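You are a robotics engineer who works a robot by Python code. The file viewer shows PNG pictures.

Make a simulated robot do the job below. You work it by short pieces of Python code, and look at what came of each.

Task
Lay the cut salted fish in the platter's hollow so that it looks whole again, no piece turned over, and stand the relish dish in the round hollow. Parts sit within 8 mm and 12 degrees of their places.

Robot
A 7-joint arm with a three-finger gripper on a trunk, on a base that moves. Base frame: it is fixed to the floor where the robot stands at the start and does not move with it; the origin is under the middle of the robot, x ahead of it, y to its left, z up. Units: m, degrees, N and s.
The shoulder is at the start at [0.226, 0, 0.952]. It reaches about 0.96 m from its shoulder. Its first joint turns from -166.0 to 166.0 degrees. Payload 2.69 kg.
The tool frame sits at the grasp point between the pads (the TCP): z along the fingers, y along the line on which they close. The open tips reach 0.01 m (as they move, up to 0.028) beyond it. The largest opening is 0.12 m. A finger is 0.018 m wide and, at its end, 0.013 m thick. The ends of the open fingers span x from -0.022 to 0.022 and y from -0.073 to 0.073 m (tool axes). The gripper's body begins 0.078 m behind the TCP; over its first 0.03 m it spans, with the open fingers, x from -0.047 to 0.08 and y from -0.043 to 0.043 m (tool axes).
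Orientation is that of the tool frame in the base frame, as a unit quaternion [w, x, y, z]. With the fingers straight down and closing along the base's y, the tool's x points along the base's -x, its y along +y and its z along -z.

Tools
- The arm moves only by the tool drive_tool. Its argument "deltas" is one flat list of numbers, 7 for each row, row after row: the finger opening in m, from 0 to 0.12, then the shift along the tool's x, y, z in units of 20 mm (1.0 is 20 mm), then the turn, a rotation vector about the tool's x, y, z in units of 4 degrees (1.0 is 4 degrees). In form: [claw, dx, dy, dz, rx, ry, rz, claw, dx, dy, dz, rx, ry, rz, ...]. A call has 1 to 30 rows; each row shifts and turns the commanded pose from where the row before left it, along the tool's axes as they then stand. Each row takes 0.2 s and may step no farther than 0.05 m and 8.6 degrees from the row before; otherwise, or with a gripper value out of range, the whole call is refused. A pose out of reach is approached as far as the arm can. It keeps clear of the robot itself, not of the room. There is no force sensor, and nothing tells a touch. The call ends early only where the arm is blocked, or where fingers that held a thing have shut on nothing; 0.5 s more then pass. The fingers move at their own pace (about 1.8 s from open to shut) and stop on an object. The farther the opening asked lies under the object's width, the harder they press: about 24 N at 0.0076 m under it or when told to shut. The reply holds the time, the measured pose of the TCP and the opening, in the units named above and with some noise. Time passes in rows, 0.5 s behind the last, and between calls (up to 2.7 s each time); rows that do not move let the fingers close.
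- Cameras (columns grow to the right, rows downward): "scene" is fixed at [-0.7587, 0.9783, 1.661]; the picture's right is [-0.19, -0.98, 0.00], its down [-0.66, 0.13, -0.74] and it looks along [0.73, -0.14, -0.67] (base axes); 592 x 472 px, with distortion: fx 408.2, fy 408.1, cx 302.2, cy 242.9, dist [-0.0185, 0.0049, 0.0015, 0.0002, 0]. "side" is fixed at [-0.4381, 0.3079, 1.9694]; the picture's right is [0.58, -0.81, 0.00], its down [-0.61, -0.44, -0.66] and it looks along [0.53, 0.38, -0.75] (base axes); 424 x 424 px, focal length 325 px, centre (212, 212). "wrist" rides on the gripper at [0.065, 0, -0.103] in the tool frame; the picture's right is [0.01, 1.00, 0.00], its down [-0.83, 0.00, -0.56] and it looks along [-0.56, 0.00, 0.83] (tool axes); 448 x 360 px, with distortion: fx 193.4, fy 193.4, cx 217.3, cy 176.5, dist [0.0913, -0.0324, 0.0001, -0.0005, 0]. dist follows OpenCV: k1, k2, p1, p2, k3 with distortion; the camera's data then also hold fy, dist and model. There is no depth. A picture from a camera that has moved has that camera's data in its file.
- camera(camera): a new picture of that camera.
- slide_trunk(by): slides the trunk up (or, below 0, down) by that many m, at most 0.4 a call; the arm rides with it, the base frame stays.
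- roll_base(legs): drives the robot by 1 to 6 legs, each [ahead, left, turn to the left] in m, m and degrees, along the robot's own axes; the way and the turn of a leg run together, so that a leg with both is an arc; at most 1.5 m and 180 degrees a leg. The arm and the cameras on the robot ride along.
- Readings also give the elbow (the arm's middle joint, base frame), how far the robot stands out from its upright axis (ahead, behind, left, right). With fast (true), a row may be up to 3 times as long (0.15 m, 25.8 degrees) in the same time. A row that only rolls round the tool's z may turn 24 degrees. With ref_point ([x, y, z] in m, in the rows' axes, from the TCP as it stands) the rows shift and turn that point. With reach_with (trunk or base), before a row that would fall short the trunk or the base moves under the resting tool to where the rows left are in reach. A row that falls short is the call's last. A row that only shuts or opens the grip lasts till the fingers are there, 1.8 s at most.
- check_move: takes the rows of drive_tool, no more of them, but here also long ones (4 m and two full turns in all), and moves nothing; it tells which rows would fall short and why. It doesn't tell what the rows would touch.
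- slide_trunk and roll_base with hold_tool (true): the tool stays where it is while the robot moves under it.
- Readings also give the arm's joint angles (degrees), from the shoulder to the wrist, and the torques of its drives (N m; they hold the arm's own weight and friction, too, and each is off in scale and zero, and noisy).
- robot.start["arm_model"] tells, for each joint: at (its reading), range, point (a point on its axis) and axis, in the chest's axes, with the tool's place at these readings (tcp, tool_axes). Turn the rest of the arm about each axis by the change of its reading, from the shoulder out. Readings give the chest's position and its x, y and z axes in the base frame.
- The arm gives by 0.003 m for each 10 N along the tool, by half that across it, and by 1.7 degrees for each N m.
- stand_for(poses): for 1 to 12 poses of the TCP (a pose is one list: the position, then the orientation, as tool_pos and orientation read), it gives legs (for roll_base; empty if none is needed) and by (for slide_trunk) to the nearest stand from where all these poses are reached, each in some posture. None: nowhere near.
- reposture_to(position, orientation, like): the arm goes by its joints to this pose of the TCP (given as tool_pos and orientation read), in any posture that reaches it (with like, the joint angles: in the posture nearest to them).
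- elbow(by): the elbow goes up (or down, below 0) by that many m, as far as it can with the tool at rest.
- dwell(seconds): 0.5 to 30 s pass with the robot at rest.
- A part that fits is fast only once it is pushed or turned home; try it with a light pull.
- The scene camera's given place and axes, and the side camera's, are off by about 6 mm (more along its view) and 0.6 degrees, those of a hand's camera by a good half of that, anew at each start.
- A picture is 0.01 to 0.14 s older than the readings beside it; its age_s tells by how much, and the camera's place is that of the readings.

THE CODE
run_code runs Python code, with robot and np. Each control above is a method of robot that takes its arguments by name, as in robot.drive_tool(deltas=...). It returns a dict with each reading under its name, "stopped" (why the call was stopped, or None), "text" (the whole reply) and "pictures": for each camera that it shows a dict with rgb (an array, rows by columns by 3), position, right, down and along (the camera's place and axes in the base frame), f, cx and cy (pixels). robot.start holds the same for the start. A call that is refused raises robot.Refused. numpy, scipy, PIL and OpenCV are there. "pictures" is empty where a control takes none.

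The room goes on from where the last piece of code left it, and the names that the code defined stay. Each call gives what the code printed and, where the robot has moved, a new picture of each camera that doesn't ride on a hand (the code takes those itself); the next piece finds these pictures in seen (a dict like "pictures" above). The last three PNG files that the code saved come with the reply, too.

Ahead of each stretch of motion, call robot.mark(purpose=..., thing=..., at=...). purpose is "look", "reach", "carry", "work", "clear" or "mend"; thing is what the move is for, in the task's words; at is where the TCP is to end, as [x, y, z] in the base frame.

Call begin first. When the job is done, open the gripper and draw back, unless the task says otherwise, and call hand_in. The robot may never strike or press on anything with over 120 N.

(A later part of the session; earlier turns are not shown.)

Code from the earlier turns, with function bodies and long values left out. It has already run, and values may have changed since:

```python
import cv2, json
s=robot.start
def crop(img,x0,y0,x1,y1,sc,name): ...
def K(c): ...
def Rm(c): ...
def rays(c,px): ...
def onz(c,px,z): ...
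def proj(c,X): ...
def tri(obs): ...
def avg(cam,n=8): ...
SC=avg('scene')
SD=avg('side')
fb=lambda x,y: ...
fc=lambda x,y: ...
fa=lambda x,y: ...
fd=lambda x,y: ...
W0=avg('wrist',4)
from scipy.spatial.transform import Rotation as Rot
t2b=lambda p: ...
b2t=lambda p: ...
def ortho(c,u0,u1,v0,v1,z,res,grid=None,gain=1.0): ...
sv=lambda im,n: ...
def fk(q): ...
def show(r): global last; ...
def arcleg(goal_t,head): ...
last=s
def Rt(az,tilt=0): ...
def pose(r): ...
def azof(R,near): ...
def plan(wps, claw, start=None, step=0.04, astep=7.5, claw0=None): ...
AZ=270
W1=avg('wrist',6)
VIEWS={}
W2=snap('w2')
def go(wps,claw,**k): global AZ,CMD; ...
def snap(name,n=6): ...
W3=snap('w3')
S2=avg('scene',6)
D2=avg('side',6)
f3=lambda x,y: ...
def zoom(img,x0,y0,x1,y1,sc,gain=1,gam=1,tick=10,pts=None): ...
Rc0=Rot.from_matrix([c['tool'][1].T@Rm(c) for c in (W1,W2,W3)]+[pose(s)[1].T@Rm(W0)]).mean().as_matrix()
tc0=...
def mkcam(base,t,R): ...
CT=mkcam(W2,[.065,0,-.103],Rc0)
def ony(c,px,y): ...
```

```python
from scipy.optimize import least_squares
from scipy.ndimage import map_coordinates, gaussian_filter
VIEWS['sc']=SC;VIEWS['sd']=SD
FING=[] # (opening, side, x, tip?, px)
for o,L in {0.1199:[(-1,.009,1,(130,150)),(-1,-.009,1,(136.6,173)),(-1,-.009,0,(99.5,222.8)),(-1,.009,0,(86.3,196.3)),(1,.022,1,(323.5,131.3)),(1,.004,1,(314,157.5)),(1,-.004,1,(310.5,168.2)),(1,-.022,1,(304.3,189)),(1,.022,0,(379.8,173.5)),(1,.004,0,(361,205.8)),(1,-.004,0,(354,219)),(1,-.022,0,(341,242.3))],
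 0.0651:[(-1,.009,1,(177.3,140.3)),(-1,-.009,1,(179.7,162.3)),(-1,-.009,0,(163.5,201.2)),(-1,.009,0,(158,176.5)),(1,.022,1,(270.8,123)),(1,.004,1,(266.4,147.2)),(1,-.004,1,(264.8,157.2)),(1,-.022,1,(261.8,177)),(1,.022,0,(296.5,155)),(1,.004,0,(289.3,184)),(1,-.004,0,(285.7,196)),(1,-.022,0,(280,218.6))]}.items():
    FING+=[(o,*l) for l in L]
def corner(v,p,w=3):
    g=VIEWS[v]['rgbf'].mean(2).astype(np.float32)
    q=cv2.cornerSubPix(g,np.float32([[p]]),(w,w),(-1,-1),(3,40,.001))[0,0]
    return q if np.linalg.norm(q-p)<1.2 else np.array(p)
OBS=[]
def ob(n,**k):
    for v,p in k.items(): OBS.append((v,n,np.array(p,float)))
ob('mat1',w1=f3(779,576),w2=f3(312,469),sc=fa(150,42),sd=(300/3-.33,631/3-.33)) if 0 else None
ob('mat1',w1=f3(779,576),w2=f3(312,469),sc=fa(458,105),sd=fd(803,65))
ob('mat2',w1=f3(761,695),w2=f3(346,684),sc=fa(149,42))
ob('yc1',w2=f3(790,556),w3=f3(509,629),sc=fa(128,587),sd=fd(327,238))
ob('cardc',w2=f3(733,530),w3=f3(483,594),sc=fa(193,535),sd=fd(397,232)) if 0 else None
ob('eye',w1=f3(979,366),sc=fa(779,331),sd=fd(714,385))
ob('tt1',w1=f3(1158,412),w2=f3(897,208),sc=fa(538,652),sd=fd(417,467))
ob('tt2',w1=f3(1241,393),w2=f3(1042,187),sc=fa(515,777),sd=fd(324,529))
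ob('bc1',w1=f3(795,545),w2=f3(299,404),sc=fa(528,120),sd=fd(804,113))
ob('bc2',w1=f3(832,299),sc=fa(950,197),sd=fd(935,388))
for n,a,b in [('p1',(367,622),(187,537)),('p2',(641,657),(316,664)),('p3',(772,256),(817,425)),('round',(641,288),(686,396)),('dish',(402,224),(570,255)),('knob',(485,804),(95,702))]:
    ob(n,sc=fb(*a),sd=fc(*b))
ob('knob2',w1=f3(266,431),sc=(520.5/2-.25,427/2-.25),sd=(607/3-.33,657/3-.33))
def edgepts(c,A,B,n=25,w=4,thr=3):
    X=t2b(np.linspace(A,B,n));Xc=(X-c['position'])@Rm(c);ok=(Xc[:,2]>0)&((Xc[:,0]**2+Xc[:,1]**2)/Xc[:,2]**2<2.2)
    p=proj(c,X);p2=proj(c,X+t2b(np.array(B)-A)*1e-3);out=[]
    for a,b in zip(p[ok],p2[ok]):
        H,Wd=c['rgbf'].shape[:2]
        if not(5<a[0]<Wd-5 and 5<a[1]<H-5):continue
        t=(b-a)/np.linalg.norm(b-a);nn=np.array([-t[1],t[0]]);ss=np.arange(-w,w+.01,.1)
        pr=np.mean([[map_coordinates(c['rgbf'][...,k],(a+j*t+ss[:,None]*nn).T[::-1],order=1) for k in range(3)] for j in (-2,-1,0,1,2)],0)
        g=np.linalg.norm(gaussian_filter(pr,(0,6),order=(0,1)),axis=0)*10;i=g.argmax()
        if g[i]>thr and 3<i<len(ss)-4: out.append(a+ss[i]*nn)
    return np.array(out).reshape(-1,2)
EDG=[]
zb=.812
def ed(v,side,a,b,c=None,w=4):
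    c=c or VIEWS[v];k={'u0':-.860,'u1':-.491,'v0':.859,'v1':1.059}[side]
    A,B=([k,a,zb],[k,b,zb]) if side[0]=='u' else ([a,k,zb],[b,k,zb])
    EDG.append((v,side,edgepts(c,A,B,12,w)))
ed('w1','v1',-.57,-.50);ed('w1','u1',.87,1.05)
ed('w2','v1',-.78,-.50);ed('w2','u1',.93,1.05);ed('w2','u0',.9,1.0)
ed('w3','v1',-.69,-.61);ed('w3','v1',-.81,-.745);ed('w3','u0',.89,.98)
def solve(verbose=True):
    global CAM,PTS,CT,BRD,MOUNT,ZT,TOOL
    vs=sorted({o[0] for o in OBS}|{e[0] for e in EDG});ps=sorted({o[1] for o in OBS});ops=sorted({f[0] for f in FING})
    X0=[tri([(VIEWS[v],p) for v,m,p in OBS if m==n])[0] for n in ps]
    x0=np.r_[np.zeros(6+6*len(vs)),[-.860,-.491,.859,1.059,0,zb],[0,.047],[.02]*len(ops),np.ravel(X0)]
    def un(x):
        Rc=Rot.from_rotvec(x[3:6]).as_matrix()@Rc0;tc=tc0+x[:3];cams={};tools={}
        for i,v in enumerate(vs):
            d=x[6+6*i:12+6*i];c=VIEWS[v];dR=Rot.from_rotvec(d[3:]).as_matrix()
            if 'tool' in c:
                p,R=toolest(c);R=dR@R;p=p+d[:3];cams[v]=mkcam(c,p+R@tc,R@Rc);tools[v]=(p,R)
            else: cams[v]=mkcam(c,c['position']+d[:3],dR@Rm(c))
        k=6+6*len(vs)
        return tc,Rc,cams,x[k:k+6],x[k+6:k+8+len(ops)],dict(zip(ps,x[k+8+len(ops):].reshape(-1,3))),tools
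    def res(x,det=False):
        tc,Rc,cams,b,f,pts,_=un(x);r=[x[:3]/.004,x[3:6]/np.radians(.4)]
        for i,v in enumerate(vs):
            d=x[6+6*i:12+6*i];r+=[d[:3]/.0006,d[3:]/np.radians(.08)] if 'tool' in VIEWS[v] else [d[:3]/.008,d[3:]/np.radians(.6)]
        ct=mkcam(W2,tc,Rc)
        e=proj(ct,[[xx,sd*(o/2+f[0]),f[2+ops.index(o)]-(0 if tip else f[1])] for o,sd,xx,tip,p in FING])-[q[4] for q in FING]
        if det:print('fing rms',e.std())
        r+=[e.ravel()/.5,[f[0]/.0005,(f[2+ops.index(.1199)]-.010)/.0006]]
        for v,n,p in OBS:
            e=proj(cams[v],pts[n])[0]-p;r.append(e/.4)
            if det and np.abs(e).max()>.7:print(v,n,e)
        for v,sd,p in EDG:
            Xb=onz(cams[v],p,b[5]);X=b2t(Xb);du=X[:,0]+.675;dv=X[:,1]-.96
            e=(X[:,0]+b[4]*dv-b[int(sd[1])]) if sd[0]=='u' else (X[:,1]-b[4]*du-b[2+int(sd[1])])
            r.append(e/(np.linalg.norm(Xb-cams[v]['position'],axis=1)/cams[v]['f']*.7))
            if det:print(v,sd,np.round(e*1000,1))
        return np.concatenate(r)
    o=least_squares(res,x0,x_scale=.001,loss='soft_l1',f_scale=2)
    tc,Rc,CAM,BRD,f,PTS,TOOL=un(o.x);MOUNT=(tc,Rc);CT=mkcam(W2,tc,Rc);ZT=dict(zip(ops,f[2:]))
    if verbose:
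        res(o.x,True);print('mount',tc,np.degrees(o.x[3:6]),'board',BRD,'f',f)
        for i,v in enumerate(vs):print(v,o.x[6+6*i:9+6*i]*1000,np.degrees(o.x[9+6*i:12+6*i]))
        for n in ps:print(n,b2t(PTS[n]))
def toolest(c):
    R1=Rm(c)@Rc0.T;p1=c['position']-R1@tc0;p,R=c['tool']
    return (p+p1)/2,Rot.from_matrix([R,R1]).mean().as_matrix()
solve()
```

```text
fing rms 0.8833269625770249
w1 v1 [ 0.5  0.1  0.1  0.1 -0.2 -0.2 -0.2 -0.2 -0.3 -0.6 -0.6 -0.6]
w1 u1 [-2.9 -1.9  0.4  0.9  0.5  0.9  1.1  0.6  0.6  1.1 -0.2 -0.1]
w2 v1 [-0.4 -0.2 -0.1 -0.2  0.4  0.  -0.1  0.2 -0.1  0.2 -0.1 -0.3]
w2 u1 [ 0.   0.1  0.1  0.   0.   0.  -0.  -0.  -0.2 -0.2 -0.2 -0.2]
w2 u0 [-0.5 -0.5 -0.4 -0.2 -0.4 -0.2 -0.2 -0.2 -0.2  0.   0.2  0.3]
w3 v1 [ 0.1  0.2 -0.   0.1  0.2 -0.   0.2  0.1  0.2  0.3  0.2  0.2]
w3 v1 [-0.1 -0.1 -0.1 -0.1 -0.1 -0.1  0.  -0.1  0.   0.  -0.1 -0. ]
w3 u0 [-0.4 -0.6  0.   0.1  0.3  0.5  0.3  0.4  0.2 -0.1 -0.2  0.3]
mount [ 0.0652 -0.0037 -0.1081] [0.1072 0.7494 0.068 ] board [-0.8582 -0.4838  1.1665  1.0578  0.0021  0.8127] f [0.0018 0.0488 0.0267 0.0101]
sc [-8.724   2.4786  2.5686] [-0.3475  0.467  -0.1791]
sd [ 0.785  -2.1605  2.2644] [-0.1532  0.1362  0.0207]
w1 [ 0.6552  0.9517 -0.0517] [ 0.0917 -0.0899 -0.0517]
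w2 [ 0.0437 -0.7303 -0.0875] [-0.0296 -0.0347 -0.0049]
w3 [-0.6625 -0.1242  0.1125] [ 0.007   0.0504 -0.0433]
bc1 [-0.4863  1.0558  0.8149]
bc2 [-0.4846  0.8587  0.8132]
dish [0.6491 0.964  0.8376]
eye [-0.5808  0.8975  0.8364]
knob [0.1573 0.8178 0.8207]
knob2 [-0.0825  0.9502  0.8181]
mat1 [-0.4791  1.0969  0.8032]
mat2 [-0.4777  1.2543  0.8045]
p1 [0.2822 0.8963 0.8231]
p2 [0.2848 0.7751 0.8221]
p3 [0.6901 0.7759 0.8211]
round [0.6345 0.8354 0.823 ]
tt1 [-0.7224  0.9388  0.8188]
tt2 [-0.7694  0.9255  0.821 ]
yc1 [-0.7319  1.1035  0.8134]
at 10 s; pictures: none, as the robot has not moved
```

```python
def solve(verbose=True):
    global CAM,PTS,CT,BRD,MOUNT,ZT,TOOL,FP
    vs=sorted({o[0] for o in OBS}|{e[0] for e in EDG});ps=sorted({o[1] for o in OBS});ops=sorted({f[0] for f in FING})
    X0=[tri([(VIEWS[v],p) for v,m,p in OBS if m==n])[0] for n in ps]
    x0=np.r_[np.zeros(6+6*len(vs)),[-.860,-.491,.859,1.059,0,zb],[0,.047,.009,.013,0],[.02]*len(ops),np.ravel(X0)]
    def un(x):
        Rc=Rot.from_rotvec(x[3:6]).as_matrix()@Rc0;tc=tc0+x[:3];cams={};tools={}
        for i,v in enumerate(vs):
            d=x[6+6*i:12+6*i];c=VIEWS[v];dR=Rot.from_rotvec(d[3:]).as_matrix()
            if 'tool' in c:
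                p,R=toolest(c);R=dR@R;p=p+d[:3];cams[v]=mkcam(c,p+R@tc,R@Rc);tools[v]=(p,R)
            else: cams[v]=mkcam(c,c['position']+d[:3],dR@Rm(c))
        k=6+6*len(vs)
        return tc,Rc,cams,x[k:k+6],x[k+6:k+11+len(ops)],dict(zip(ps,x[k+11+len(ops):].reshape(-1,3))),tools
    def res(x,det=False):
        tc,Rc,cams,b,f,pts,_=un(x);r=[x[:3]/.004,x[3:6]/np.radians(.35),[(b[2]-.859)/.01]]
        for i,v in enumerate(vs):
            d=x[6+6*i:12+6*i];r+=[d[:3]/.0006,d[3:]/np.radians(.08)] if 'tool' in VIEWS[v] else [d[:3]/.008,d[3:]/np.radians(.6)]
        ct=mkcam(W2,tc,Rc)
        xm=lambda xx:np.sign(xx)*{.009:f[2],.022:f[3]+f[2],.004:f[3]-f[2]}[abs(xx)]
        e=proj(ct,[[xm(xx),sd*(o/2+f[0]+(0 if tip else f[4])),f[5+ops.index(o)]-(0 if tip else f[1])] for o,sd,xx,tip,p in FING])-[q[4] for q in FING]
        if det:print('fing rms',e.std(),np.round(e.T,1))
        r+=[e.ravel()/.6,[f[0]/.001,(f[5+ops.index(.1199)]-.010)/.0006,(f[2]-.009)/.0006,(f[3]-.013)/.0004,f[4]/.0005]]
        for v,n,p in OBS:
            e=proj(cams[v],pts[n])[0]-p;r.append(e/.4)
            if det and np.abs(e).max()>.7:print(v,n,e)
        for v,sd,p in EDG:
            Xb=onz(cams[v],p,b[5]);X=b2t(Xb);du=X[:,0]+.675;dv=X[:,1]-.96
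            e=(X[:,0]+b[4]*dv-b[int(sd[1])]) if sd[0]=='u' else (X[:,1]-b[4]*du-b[2+int(sd[1])])
            r.append(e/(np.linalg.norm(Xb-cams[v]['position'],axis=1)/cams[v]['f']*.7))
        return np.concatenate(r)
    o=least_squares(res,x0,x_scale=.001,loss='soft_l1',f_scale=2)
    tc,Rc,CAM,BRD,f,PTS,TOOL=un(o.x);MOUNT=(tc,Rc);CT=mkcam(W2,tc,Rc);ZT=dict(zip(ops,f[5:]));FP=f
    if verbose:
        res(o.x,True);print('mount',tc,np.degrees(o.x[3:6]),'sd',np.sqrt(np.diag(np.linalg.pinv(o.jac.T@o.jac)))[:6],'board',BRD,'f',f)
        for i,v in enumerate(vs):print(v,o.x[6+6*i:9+6*i]*1000,np.degrees(o.x[9+6*i:12+6*i]))
        for n in ps:print(n,b2t(PTS[n]))
solve()
sv(np.vstack([ortho(CAM[c],-.87,-.47,.9,1.07,.821,.0003,.02,1.2) for c in ('w2','w3')]),'b.png')
sv(ortho(mkcam(S2,CAM['sc']['position'],Rm(CAM['sc'])),-.87,-.47,.85,1.07,.824,.0003,.02,1.7),'a.png')
```

```text
fing rms 0.323398206510846 [[ 0.3  0.1 -0.4 -0.3 -0.5  0.4  0.3 -0.1 -0.2  0.2 -0.   0.1  0.1  0.3 -0.2  0.3  0.3  0.7  0.6  0.4 -0.2 -0.7 -0.3 -0.2]
 [ 0.1 -0.1  0.6 -0.5  0.3 -0.   0.2 -0.1 -0.4 -0.1 -0.2  0.2  0.4 -0.3  0.4 -0.3  0.3 -0.1 -0.  -0.6 -0.2  0.2  0.3  0.1]]
mount [ 0.0659 -0.0033 -0.1052] [0.2936 0.0168 0.0526] sd [0.0004 0.0003 0.001  0.0018 0.0026 0.0017] board [-0.8581 -0.4835  0.859   1.0612  0.0046  0.8101] f [0.0002 0.0463 0.0088 0.013  0.0019 0.0262 0.0101]
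sc [-11.3104   0.3187   1.2452] [-0.1317  0.3082 -0.0875]
sd [ 1.1978 -3.2567  1.0271] [-0.0781  0.039   0.1185]
w1 [ 0.1421  0.1448 -0.3459] [-0.0073 -0.0257 -0.0132]
w2 [ 0.1185 -0.4999  0.0031] [-0.0412 -0.0205  0.0108]
w3 [-0.2172  0.3476  0.3282] [ 0.0077  0.0116 -0.0094]
bc1 [-0.486   1.059   0.8136]
bc2 [-0.4838  0.8614  0.8112]
dish [0.6505 0.968  0.8384]
eye [-0.5801  0.9001  0.8342]
knob [0.1589 0.8212 0.82  ]
knob2 [-0.0816  0.9535  0.8176]
mat1 [-0.4789  1.1003  0.8023]
mat2 [-0.4777  1.258   0.8054]
p1 [0.2837 0.8999 0.823 ]
p2 [0.2866 0.7786 0.8214]
p3 [0.6922 0.78   0.8211]
round [0.6364 0.8394 0.8232]
tt1 [-0.7222  0.9416  0.8162]
tt2 [-0.7693  0.9283  0.8181]
yc1 [-0.732   1.1066  0.8122]
at 10 s; pictures: b.png, a.png
```

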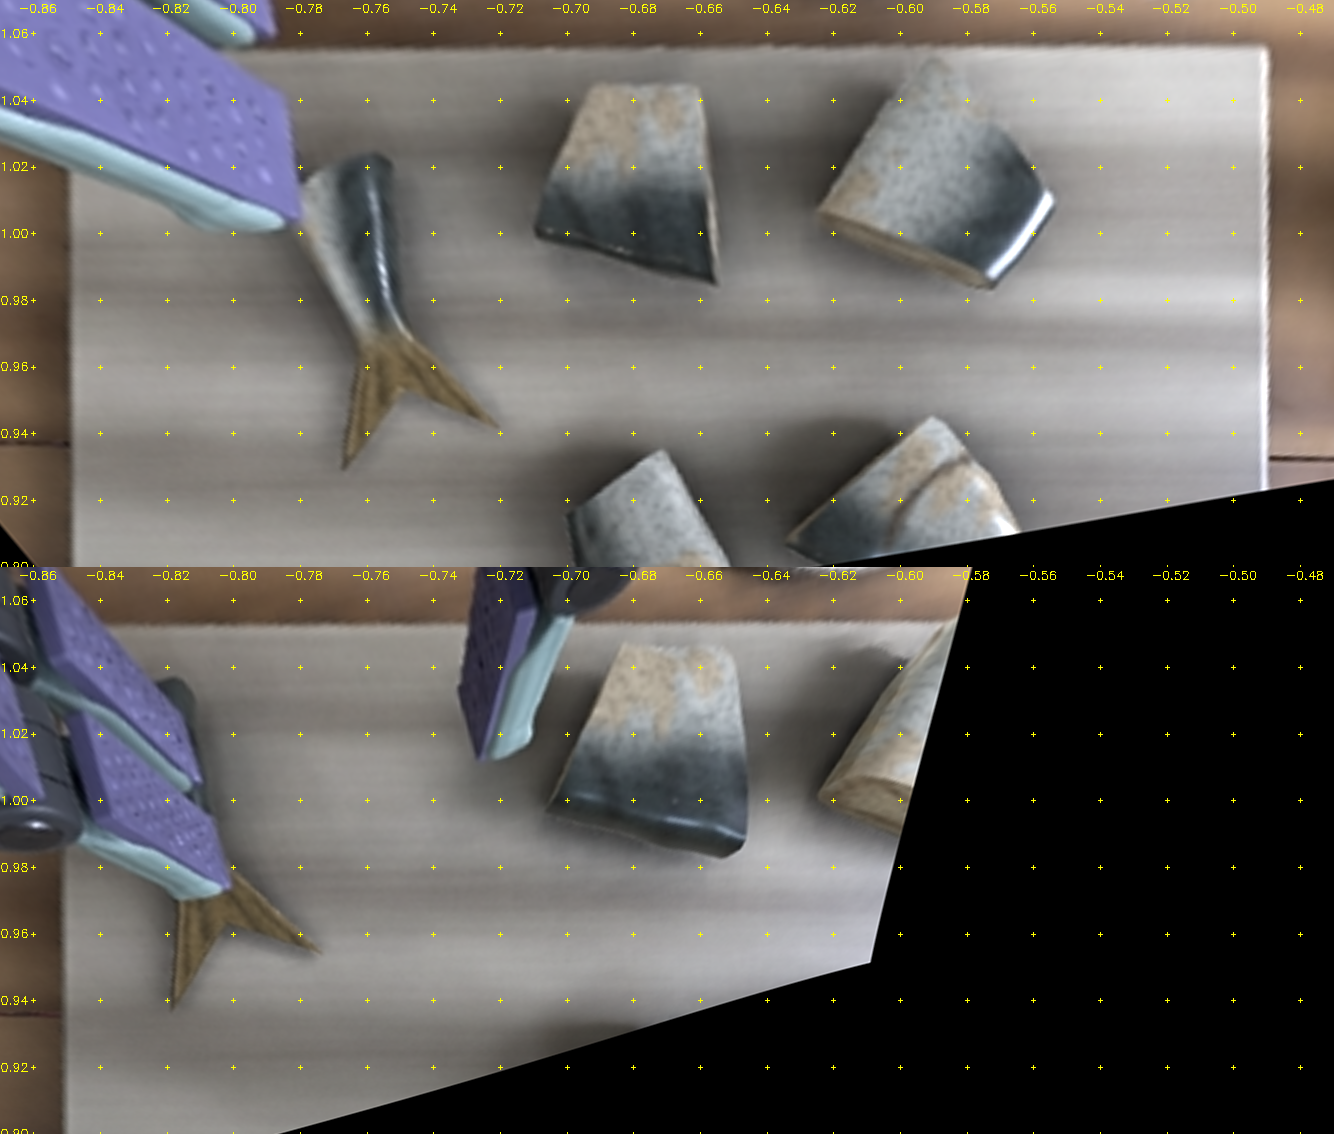

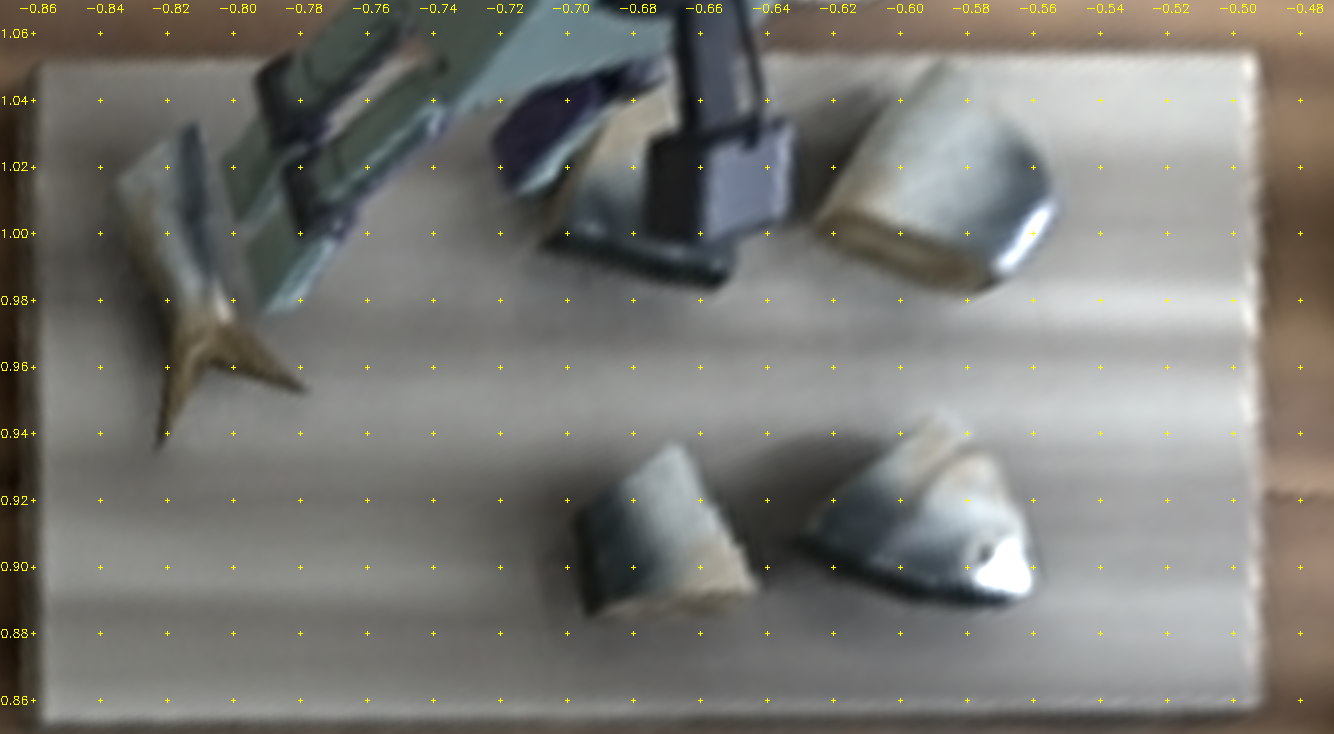

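```python
robot.mark(purpose='reach',thing='tail piece of the salted fish',at=t2b([-.814,1.006,.845]).tolist())
def roll(leg,**k):
    global CMD,AZ
    r=robot.roll_base(legs=[leg],**k);show(r);print([e for e in r['text'].split('\n') if e.split(':')[0] not in s]);CMD=pose(r);AZ=azof(CMD[1],AZ)
def snap(name,n=6):
    c=avg('wrist',n);c['tool']=pose(last);c['open']=last['opening'];c['cmd']=CMD;c['q']=last['joint angles'];VIEWS[name]=c
    p,R=toolest(c);TOOL[name]=(p,R);CAM[name]=mkcam(c,p+R@MOUNT[0],R@MOUNT[1])
    print('  tool est',b2t(p),round(azof(R,AZ),2),'est-cmd',b2t(p-CMD[0])*1000);return CAM[name]
roll([-.002,.052,0])
c=snap('w4')
sv(zoom(c['rgbf'],0,0,448,300,3,1.3,tick=0),'a.png')
sv(ortho(c,-.87,-.74,.92,1.06,.820,.00015,.01,1.3),'b.png')
sv(np.hstack([zoom(W1['rgbf'],350,100,420,175,9,1.5),zoom(W3['rgbf'],0,55,70,130,9,1.5)]),'c.png')
```

```text
t 11.4 stop None tcp(t) [-0.8155  0.9961  0.8782] az -73.99 z [-0.0001  0.0045 -1.    ] open 0.0651
  q [-44.0, 98.6, -92.3, 39.7, -82.9, 95.2, -112.6] tq [-0.08, 24.26, 5.93, -0.9, -0.12, 0.14, -0.06] elbow(t) [-0.4629  0.9183  1.0787] base [0.0123, 0.4985, 65.3] chest [0.0628, 0.6123, 1.0246]
[]
  tool est [-0.8153  0.9948  0.878 ] 285.97 est-cmd [ 0.2136 -1.2137 -0.2145]
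at 11 s; pictures: scene, side, a.png, b.png, c.png
```

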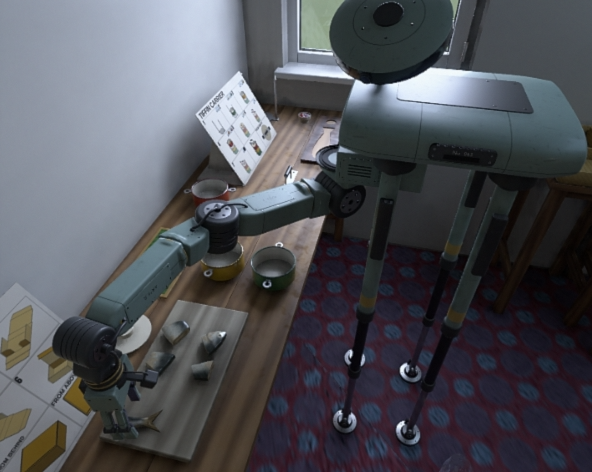

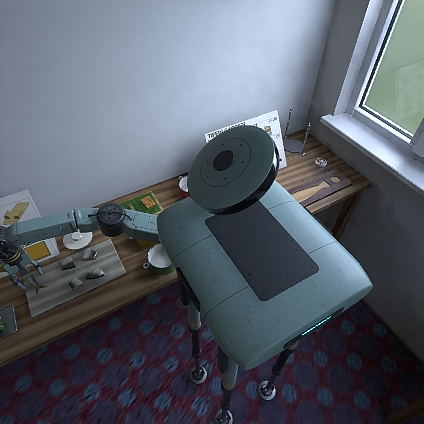

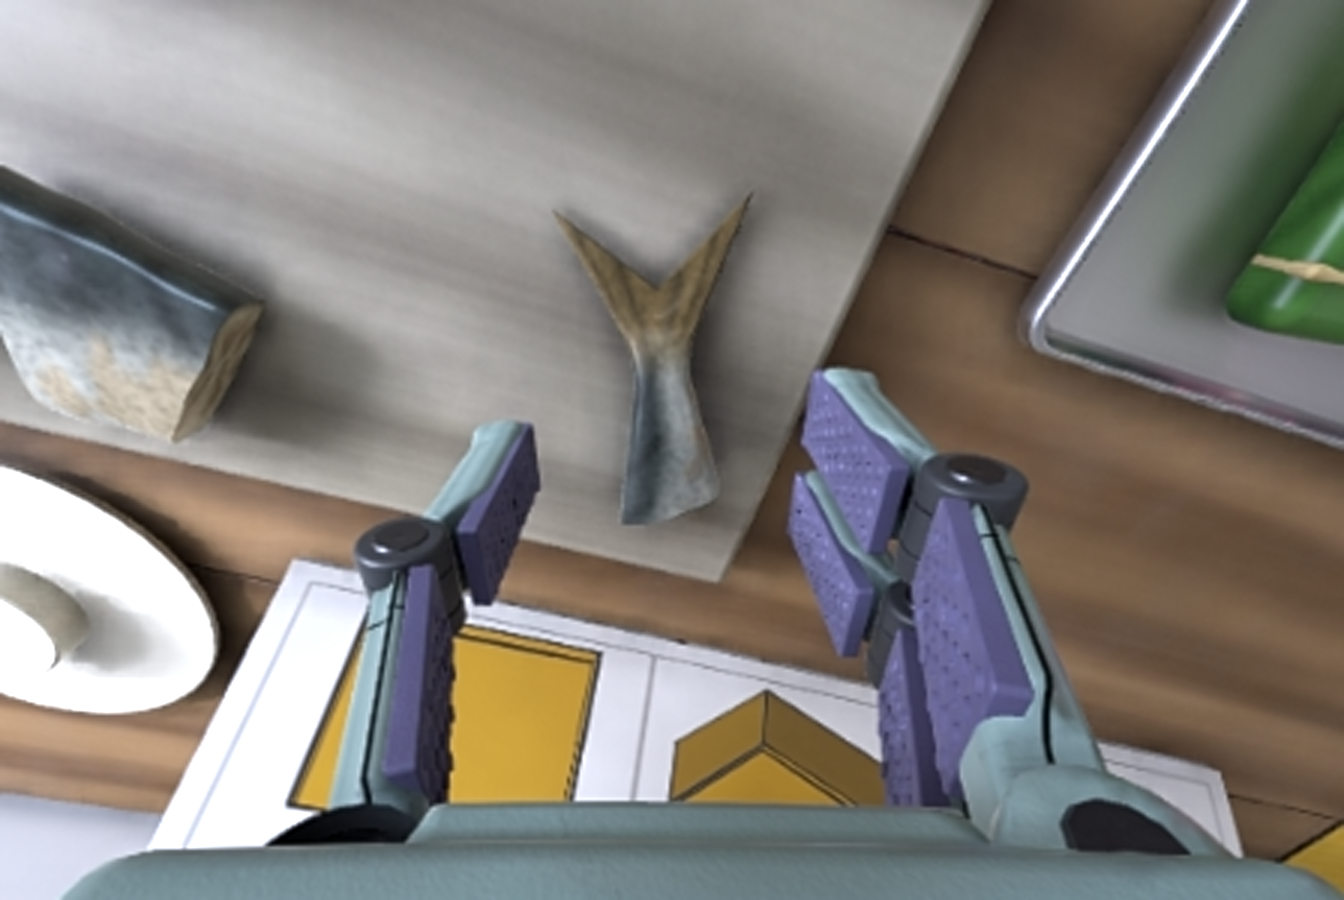

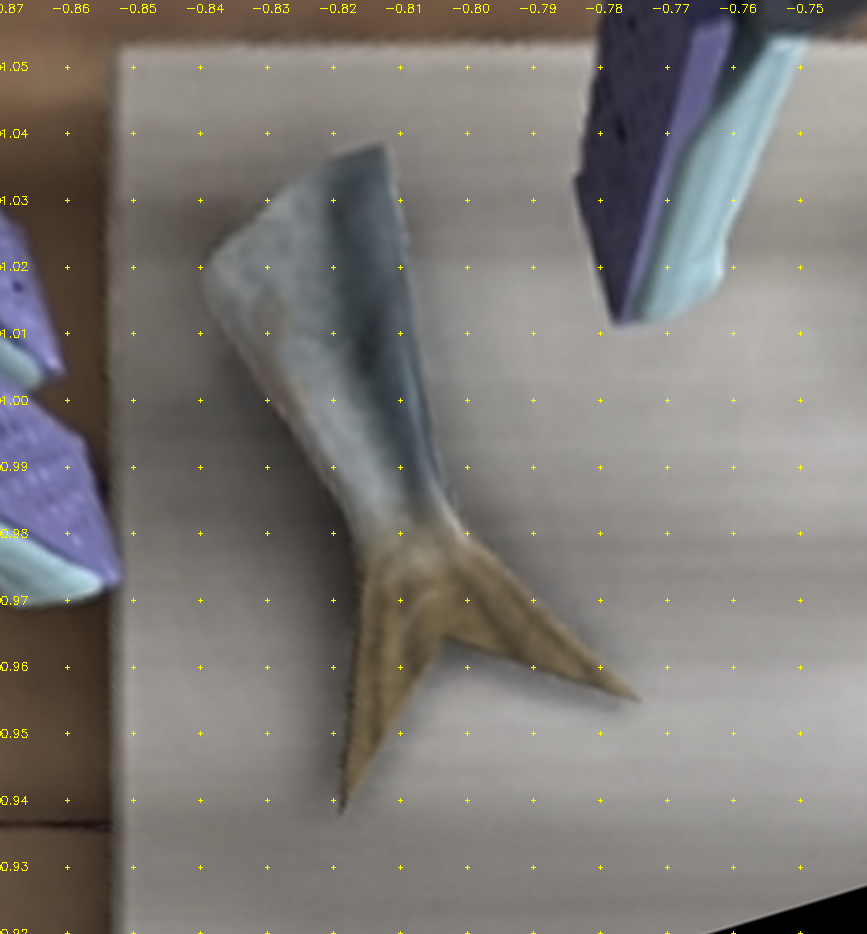

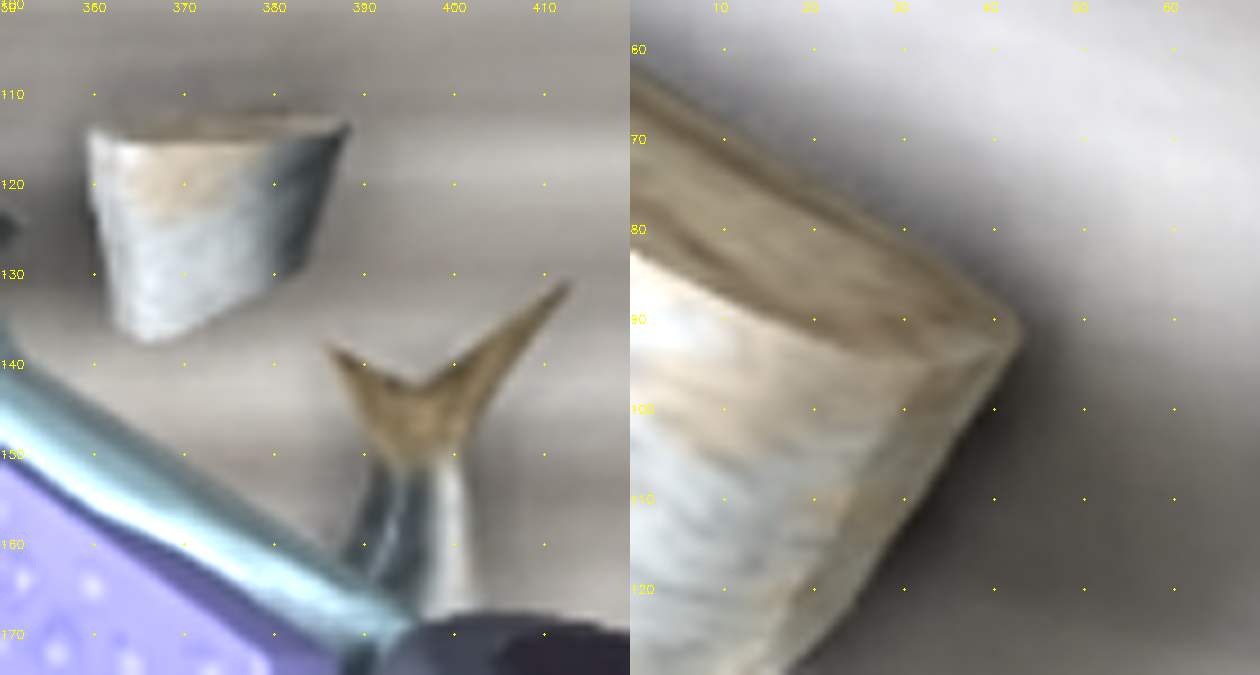

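```python
def sample(c,X):
    sh=X.shape[:-1];p=proj(c,X.reshape(-1,3)).reshape(*sh,2).astype(np.float32)
    return cv2.remap(c['rgbf'].astype(np.float32),p[...,0],p[...,1],cv2.INTER_CUBIC)
def vplane(c,A,B,z0=.80,z1=.85,res=.00015,gain=1.5,L=.08):
    A=np.array(A);d=np.array(B)-A;d/=np.linalg.norm(d);ss,zz=np.meshgrid(np.arange(-.015,L-.015,res),np.arange(z1,z0,-res))
    im=np.clip(sample(c,t2b(np.stack([A[0]+ss*d[0],A[1]+ss*d[1],zz],-1)))*gain,0,255).astype(np.uint8)
    for z in np.arange(z0,z1,.01):
        cv2.putText(im,'%.2f'%z,(0,int((z1-z)/res)+4),0,.4,(255,255,0),1)
        for q in np.arange(0,L,.01):cv2.drawMarker(im,(int((q+.015)/res),int((z1-z)/res)),(255,255,0),0,5)
    return im
ob('yc1',w4=f3(287,804)) if 0 else None
ob('tn1',w3=f3(750,265),w4=f3(552,208));ob('tn2',w3=f3(948,245),w4=f3(753,190));ob('tf',w3=f3(837,334),w4=f3(657,289))
ob('yc2',w3=f3(721,675),w4=f3(601,654))
ed('w4','v1',-.85,-.795);ed('w4','v1',-.74,-.69);ed('w4','u0',.9,.965);ed('w4','u0',1.01,1.05)
solve()
CA,CB=[-.708,.998],[-.690,1.040]
sv(np.vstack([np.hstack([vplane(CAM['w4'],CA,CB),vplane(CAM['sc'],CA,CB)]),np.hstack([vplane(CAM[k],[-.624,1.004],[-.573,.983]) for k in ('w3','sc')]),np.hstack([vplane(CAM[k],[-.624,1.004],[-.573,.983]) for k in ('w2','sd')])]),'a.png')
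```

```text
fing rms 0.3207074537534262 [[ 0.3  0.1 -0.4 -0.3 -0.4  0.4  0.3 -0.1 -0.2  0.2 -0.1  0.   0.1  0.4 -0.2  0.2  0.3  0.7  0.6  0.4 -0.2 -0.7 -0.3 -0.2]
 [ 0.1 -0.1  0.6 -0.5  0.3 -0.   0.2 -0.1 -0.4 -0.1 -0.2  0.2  0.4 -0.3  0.4 -0.3  0.3 -0.1 -0.  -0.6 -0.2  0.2  0.3  0.1]]
mount [ 0.0659 -0.0033 -0.1051] [ 0.3195 -0.0315  0.0637] sd [0.0004 0.0003 0.0009 0.0017 0.0025 0.0016] board [-0.8571 -0.4834  0.859   1.0611  0.0044  0.8107] f [0.0002 0.0462 0.0088 0.013  0.0019 0.0261 0.0101]
sc [-10.8724   0.248    1.0271] [-0.1264  0.2992 -0.0874]
sd [ 1.4989 -2.8596  0.392 ] [-0.0729  0.0289  0.1212]
w1 [ 0.0394  0.1462 -0.3782] [-0.0114 -0.0196 -0.01  ]
w2 [ 0.2752 -0.6226  0.0272] [-0.0504 -0.0363  0.0121]
w3 [ 0.2324  0.6682 -0.0141] [ 0.0113  0.0095 -0.028 ]
w4 [-0.5416 -0.1633  0.3541] [0.0123 0.0052 0.0182]
bc1 [-0.4859  1.059   0.814 ]
bc2 [-0.4836  0.8615  0.8116]
dish [0.6497 0.968  0.8391]
eye [-0.5799  0.9002  0.8345]
knob [0.1585 0.8213 0.8206]
knob2 [-0.0818  0.9535  0.8181]
mat1 [-0.4787  1.1003  0.8027]
mat2 [-0.4775  1.2578  0.8059]
p1 [0.2832 0.8999 0.8236]
p2 [0.2861 0.7787 0.822 ]
p3 [0.6913 0.7801 0.8218]
round [0.6355 0.8395 0.8239]
tf [-0.804   0.9649  0.8155]
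tn1 [-0.7738  0.9546  0.8167]
tn2 [-0.8201  0.9373  0.8166]
tt1 [-0.7218  0.9417  0.8164]
tt2 [-0.7689  0.9284  0.8182]
yc1 [-0.7317  1.1067  0.8124]
yc2 [-0.8221  1.1086  0.8117]
at 11 s; pictures: a.png
```

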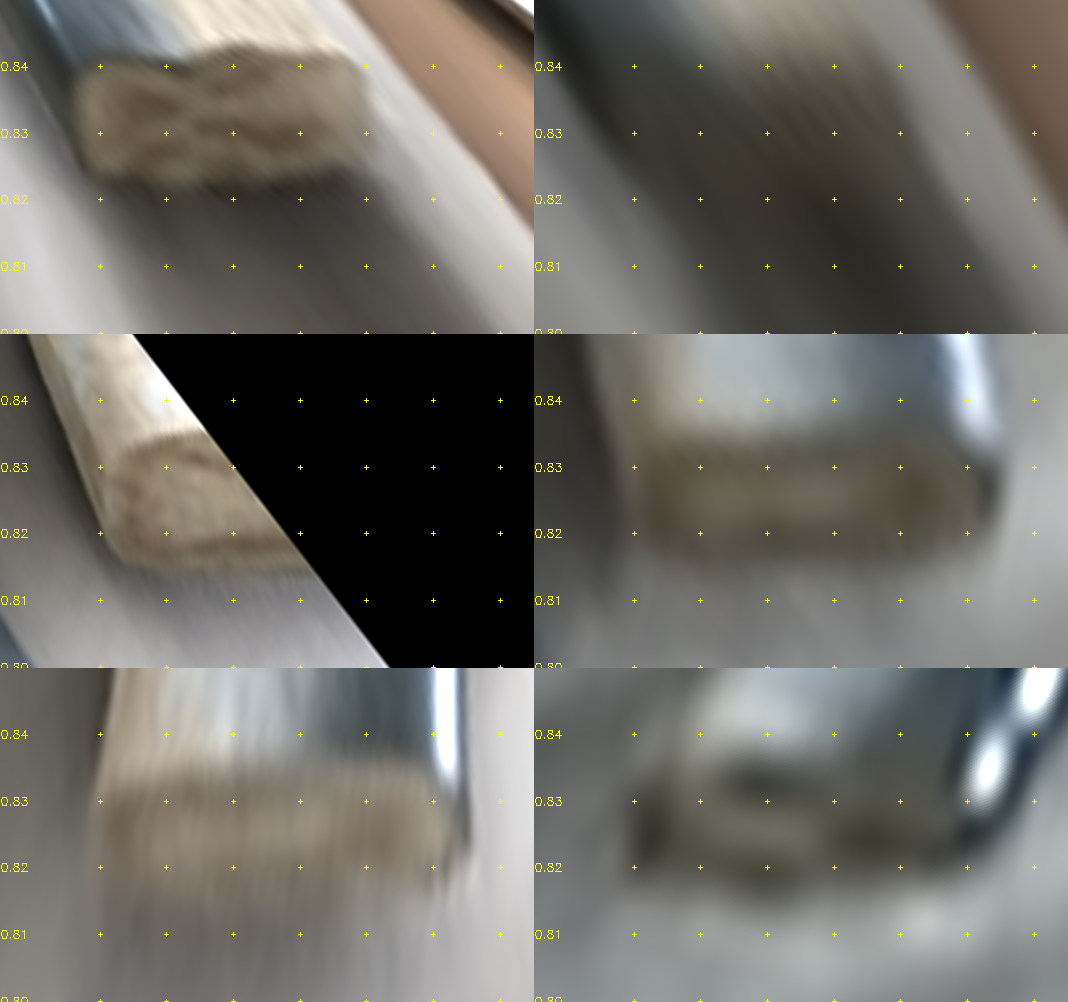

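```python
def grip(o):
    r=robot.drive_tool(deltas=[float(o),0,0,0,0,0,0]);show(r);return r
CMD=TOOL['w4']
robot.mark(purpose='reach',thing='tail piece of the salted fish',at=t2b([-.817,1.0102,.8435]).tolist())
go([[-.817,1.009,.861,299],[-.817,1.0102,.8435,301]],.055,step=.02,astep=6)
grip(.023)
c=snap('w5')
sv(zoom(c['rgbf'],60,20,380,260,4,1.3,tick=0),'a.png')
sv(ortho(c,-.87,-.74,.92,1.06,.8165,.00015,.01,1.3),'b.png')
```

```text
5 rows
t 12.7 stop None tcp(t) [-0.8164  1.0104  0.8445] az -59.15 z [-0.0019  0.0006 -1.    ] open 0.0549
  q [-44.8, 95.8, -93.0, 36.1, -84.1, 92.9, -130.5] tq [0.27, 21.53, 4.35, -1.07, -0.31, 0.23, -0.13] elbow(t) [-0.4679  0.9145  1.0594] base [0.012, 0.4987, 65.3] chest [0.0629, 0.612, 1.0247]
   ["joints allow a turn about the tool's z of: [300.0, -40.0]"]
  meas-cmd mm [0.558  0.2169 1.    ] deg [ 0.0343  0.1093 -0.1527]
t 14.1 stop None tcp(t) [-0.8167  1.0106  0.8469] az -58.99 z [-0.0019  0.0006 -1.    ] open 0.0287
  q [-44.7, 95.8, -93.0, 36.1, -84.1, 93.0, -130.5] tq [-0.54, 20.77, 4.32, -0.43, -0.09, -0.27, -0.05] elbow(t) [-0.4679  0.9145  1.0594] base [0.0121, 0.4986, 65.2] chest [0.0631, 0.6119, 1.0247]
  tool est [-0.8164  1.0107  0.8465] 300.94 est-cmd [0.6204 0.507  3.0034]
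at 14 s; pictures: scene, side, a.png, b.png
```

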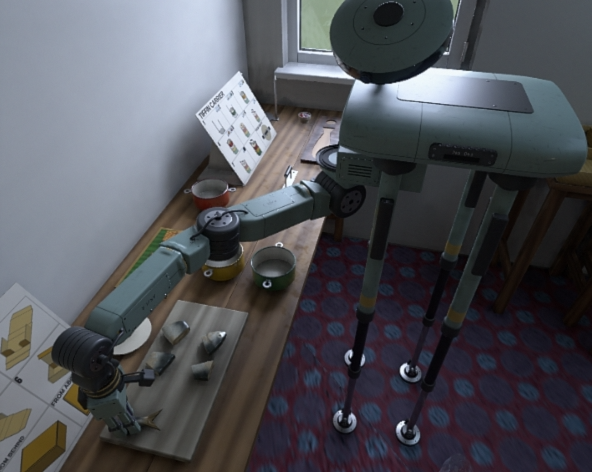

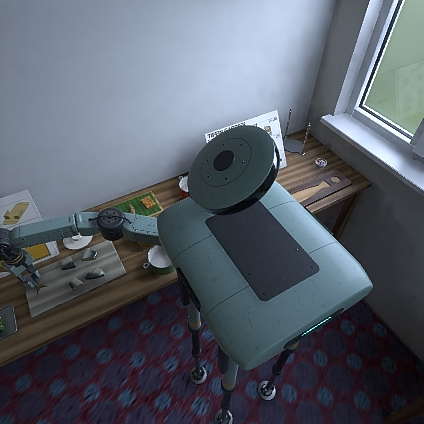

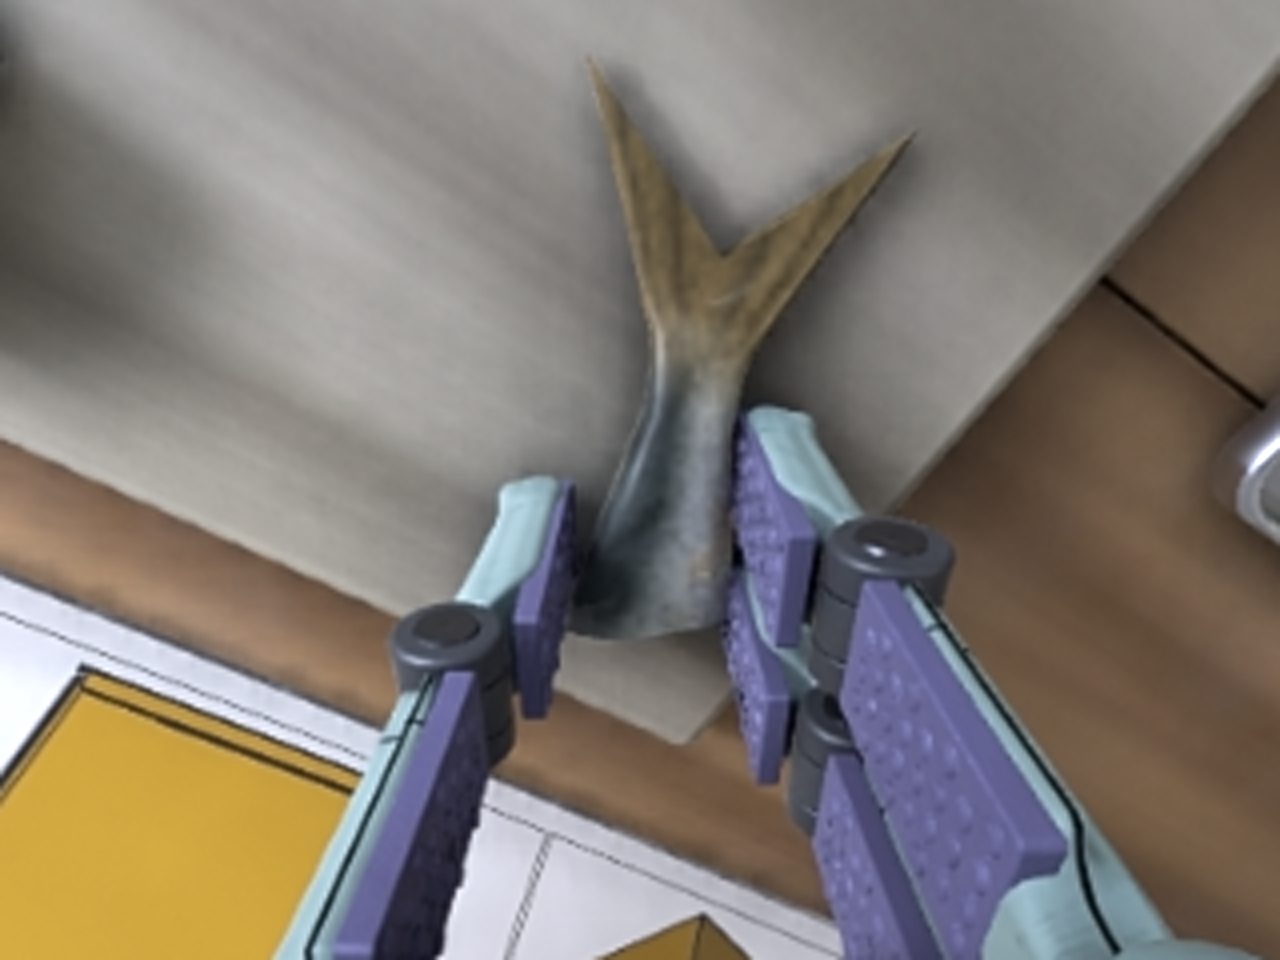

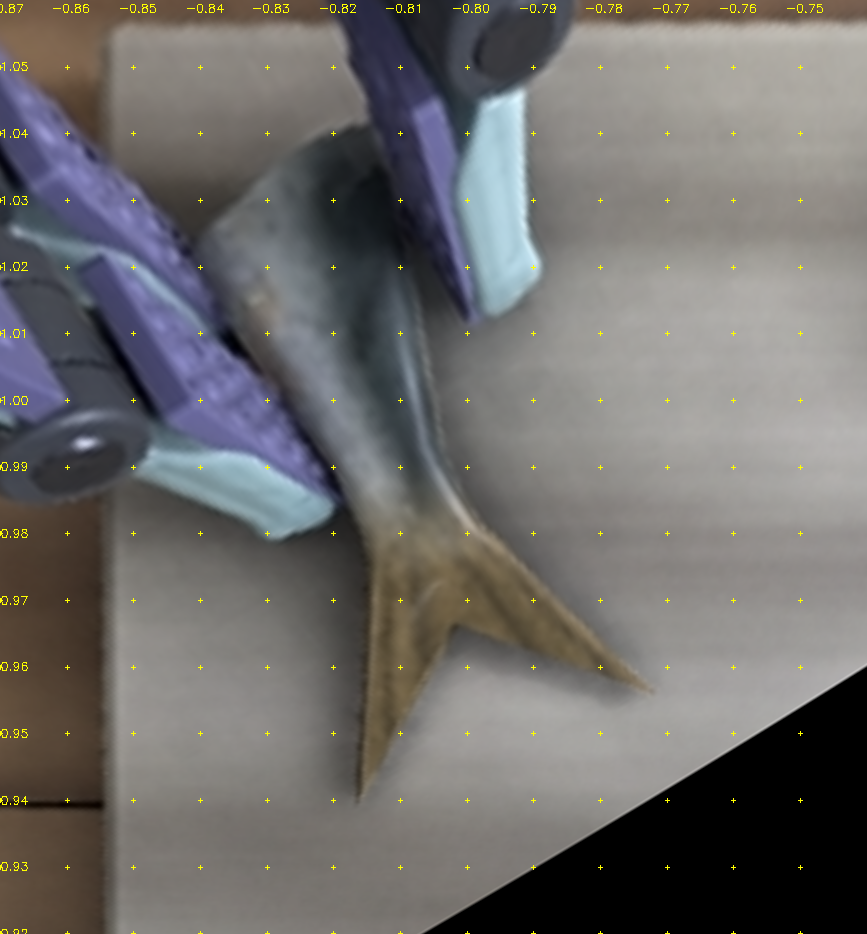

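```python
robot.mark(purpose='carry',thing='tail piece of the salted fish',at=t2b([.505,.84,.85]).tolist())
go([[-.815,1.009,.885,300],[-.78,.995,.94,278],[-.69,.975,.965,232]],.023,astep=8.2)
c=snap('w6')
sv(zoom(c['rgbf'],0,0,448,300,3,1.3,tick=0),'a.png')
sv(np.hstack([zoom(CAM[k]['rgbf'],180,20,300,200,5,1.3) for k in ('w5','w6')]),'b.png')
WP=[[-.45,1.0,.98,178],[-.19,1.02,.98,127],[.1,.97,.97,72],[.425,.842,.93,10.5]]
rows,_,_=plan(WP,.023,start=CMD,step=.046,astep=8.3);print(len(rows)//7,robot.check_move(deltas=rows[:210])['text'])
```

```text
12 rows
t 16.9 stop None tcp(t) [-0.689   0.9762  0.9648] az -128.26 z [-0.0025  0.0032 -1.    ] open 0.0287
  q [-18.5, 108.9, -86.0, 78.8, -72.1, 97.3, -43.2] tq [-0.58, 18.73, 8.81, -2.43, -0.04, 0.22, -0.07] elbow(t) [-0.3337  0.996   1.1437] base [0.012, 0.4986, 65.3] chest [0.0628, 0.6123, 1.0246]
   ["joints allow a turn about the tool's z of: [220.0, -130.0]"]
  meas-cmd mm [ 0.9643  1.2403 -0.2   ] deg [ 0.1804  0.1415 -0.2557]
  tool est [-0.689   0.9767  0.965 ] 231.79 est-cmd [ 1.0018  1.6681 -0.0235]
29 every row is in reach
at 17 s; pictures: scene, side, a.png, b.png
```

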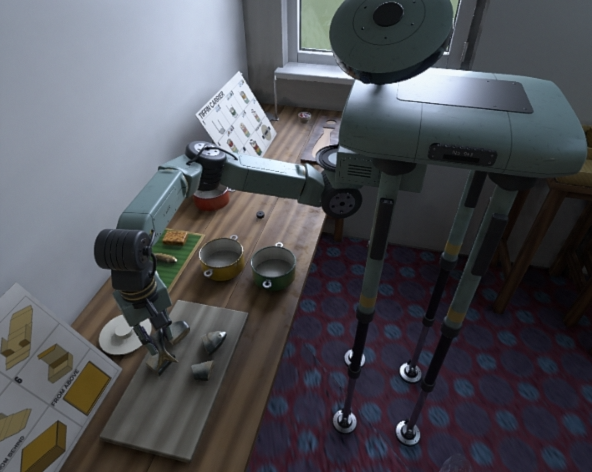

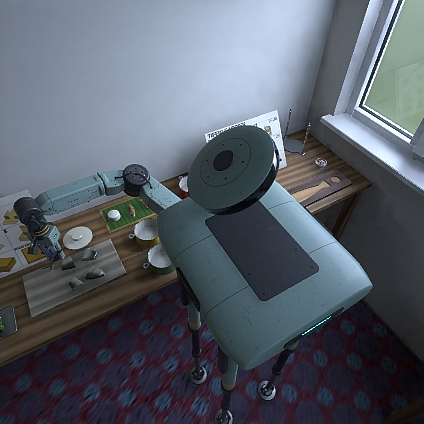

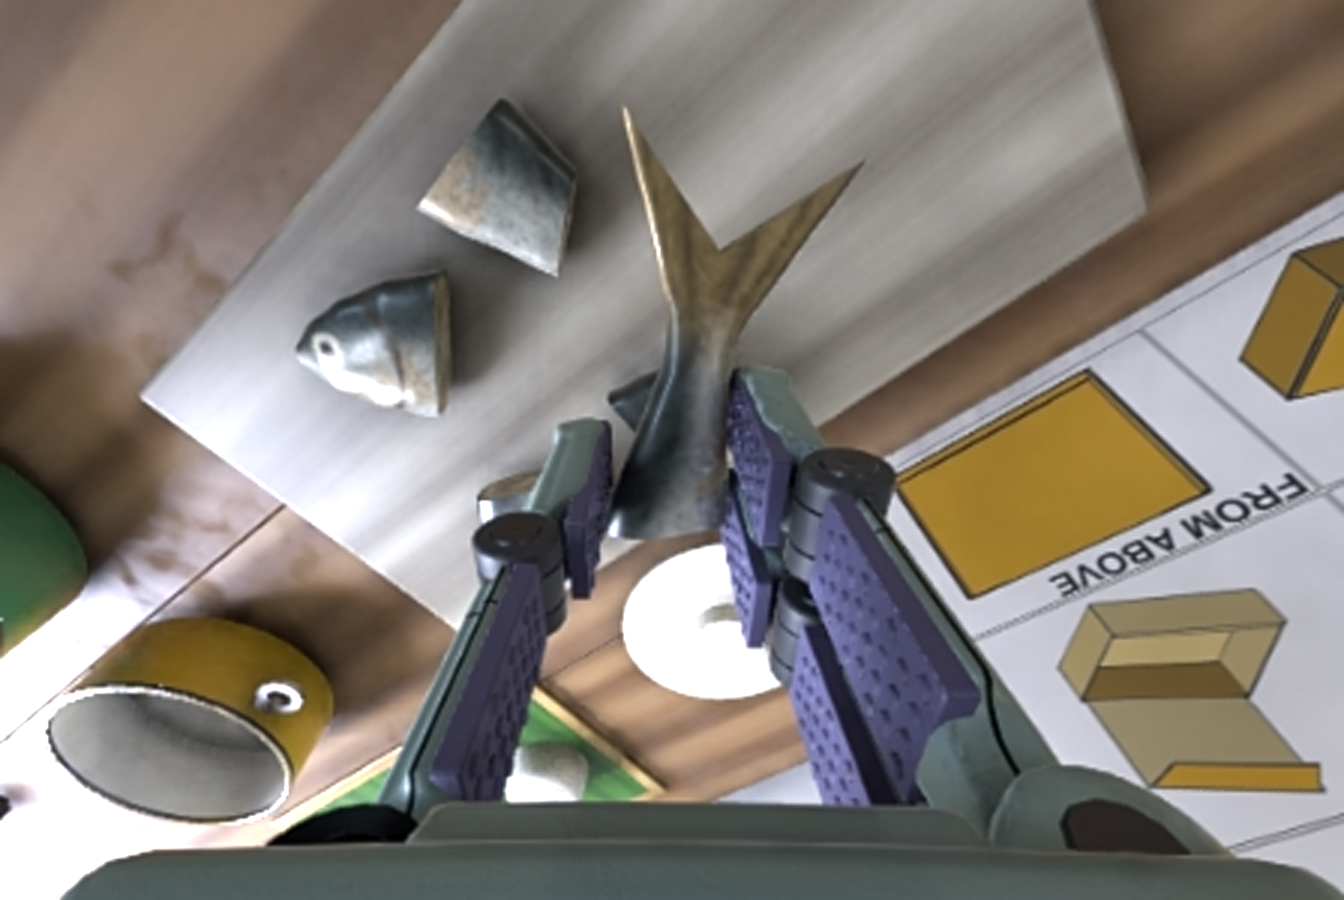

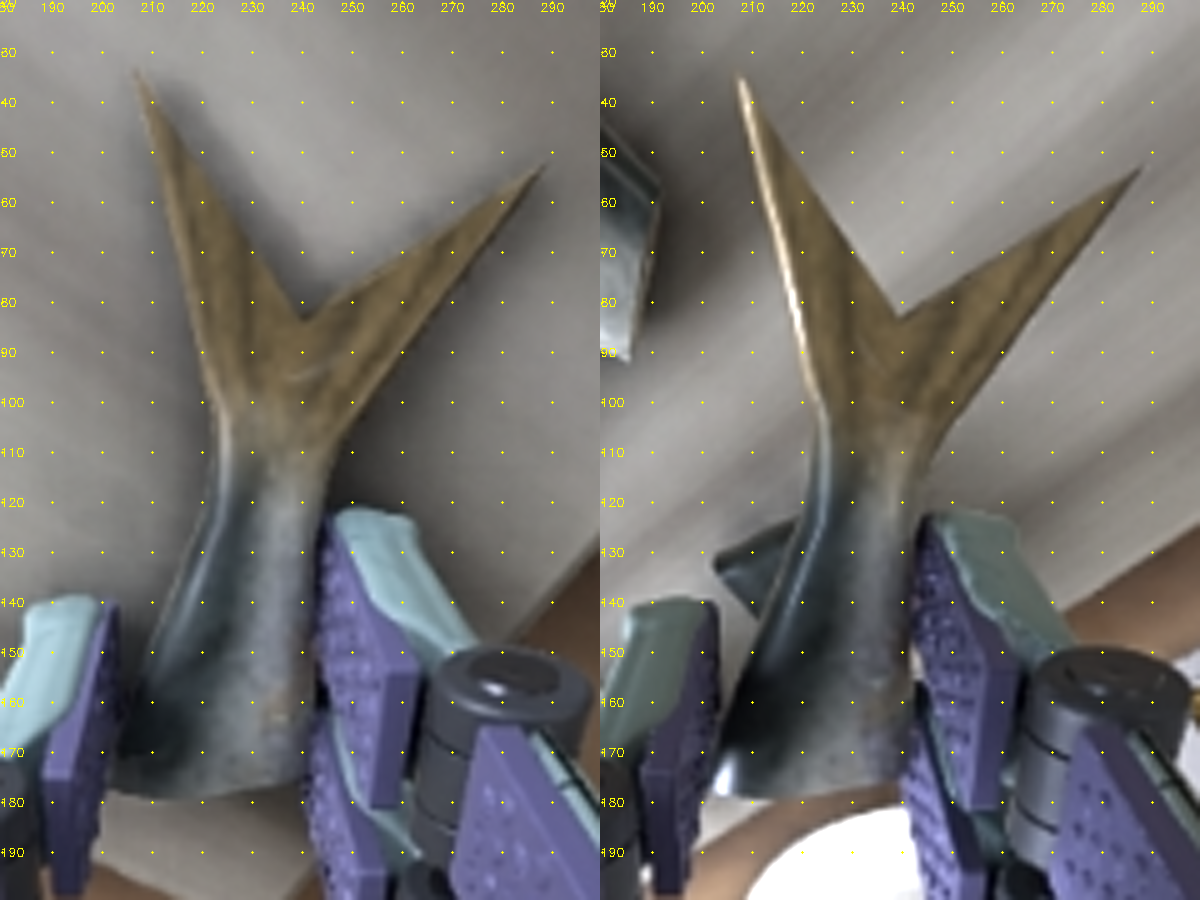

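```python
go(WP,.023,step=.046,astep=8.3)
c=snap('w7')
sv(zoom(c['rgbf'],0,0,448,300,3,1.1,tick=0),'a.png')
sv(ortho(c,.25,.72,.76,.93,.822,.0004,.02),'b.png')
```

```text
29 rows
t 23.2 stop None tcp(t) [0.4256 0.8392 0.9307] az 10.42 z [-0.0013 -0.0025 -1.    ] open 0.0287
  q [107.3, 102.2, -86.1, 62.1, -81.0, 99.2, 35.0] tq [0.34, 21.83, 8.19, -0.74, -0.25, 0.1, -0.02] elbow(t) [0.1523 0.6086 1.102 ] base [0.012, 0.4986, 65.3] chest [0.0627, 0.6123, 1.025]
   ["joints allow a turn about the tool's z of: [140.0, -200.0]"]
  meas-cmd mm [ 0.5898 -2.7914  0.7   ] deg [-0.1435  0.0752 -0.0811]
  tool est [0.4261 0.8393 0.9307] 10.43 est-cmd [ 1.052  -2.6752  0.6954]
at 23 s; pictures: scene, side, a.png, b.png
```

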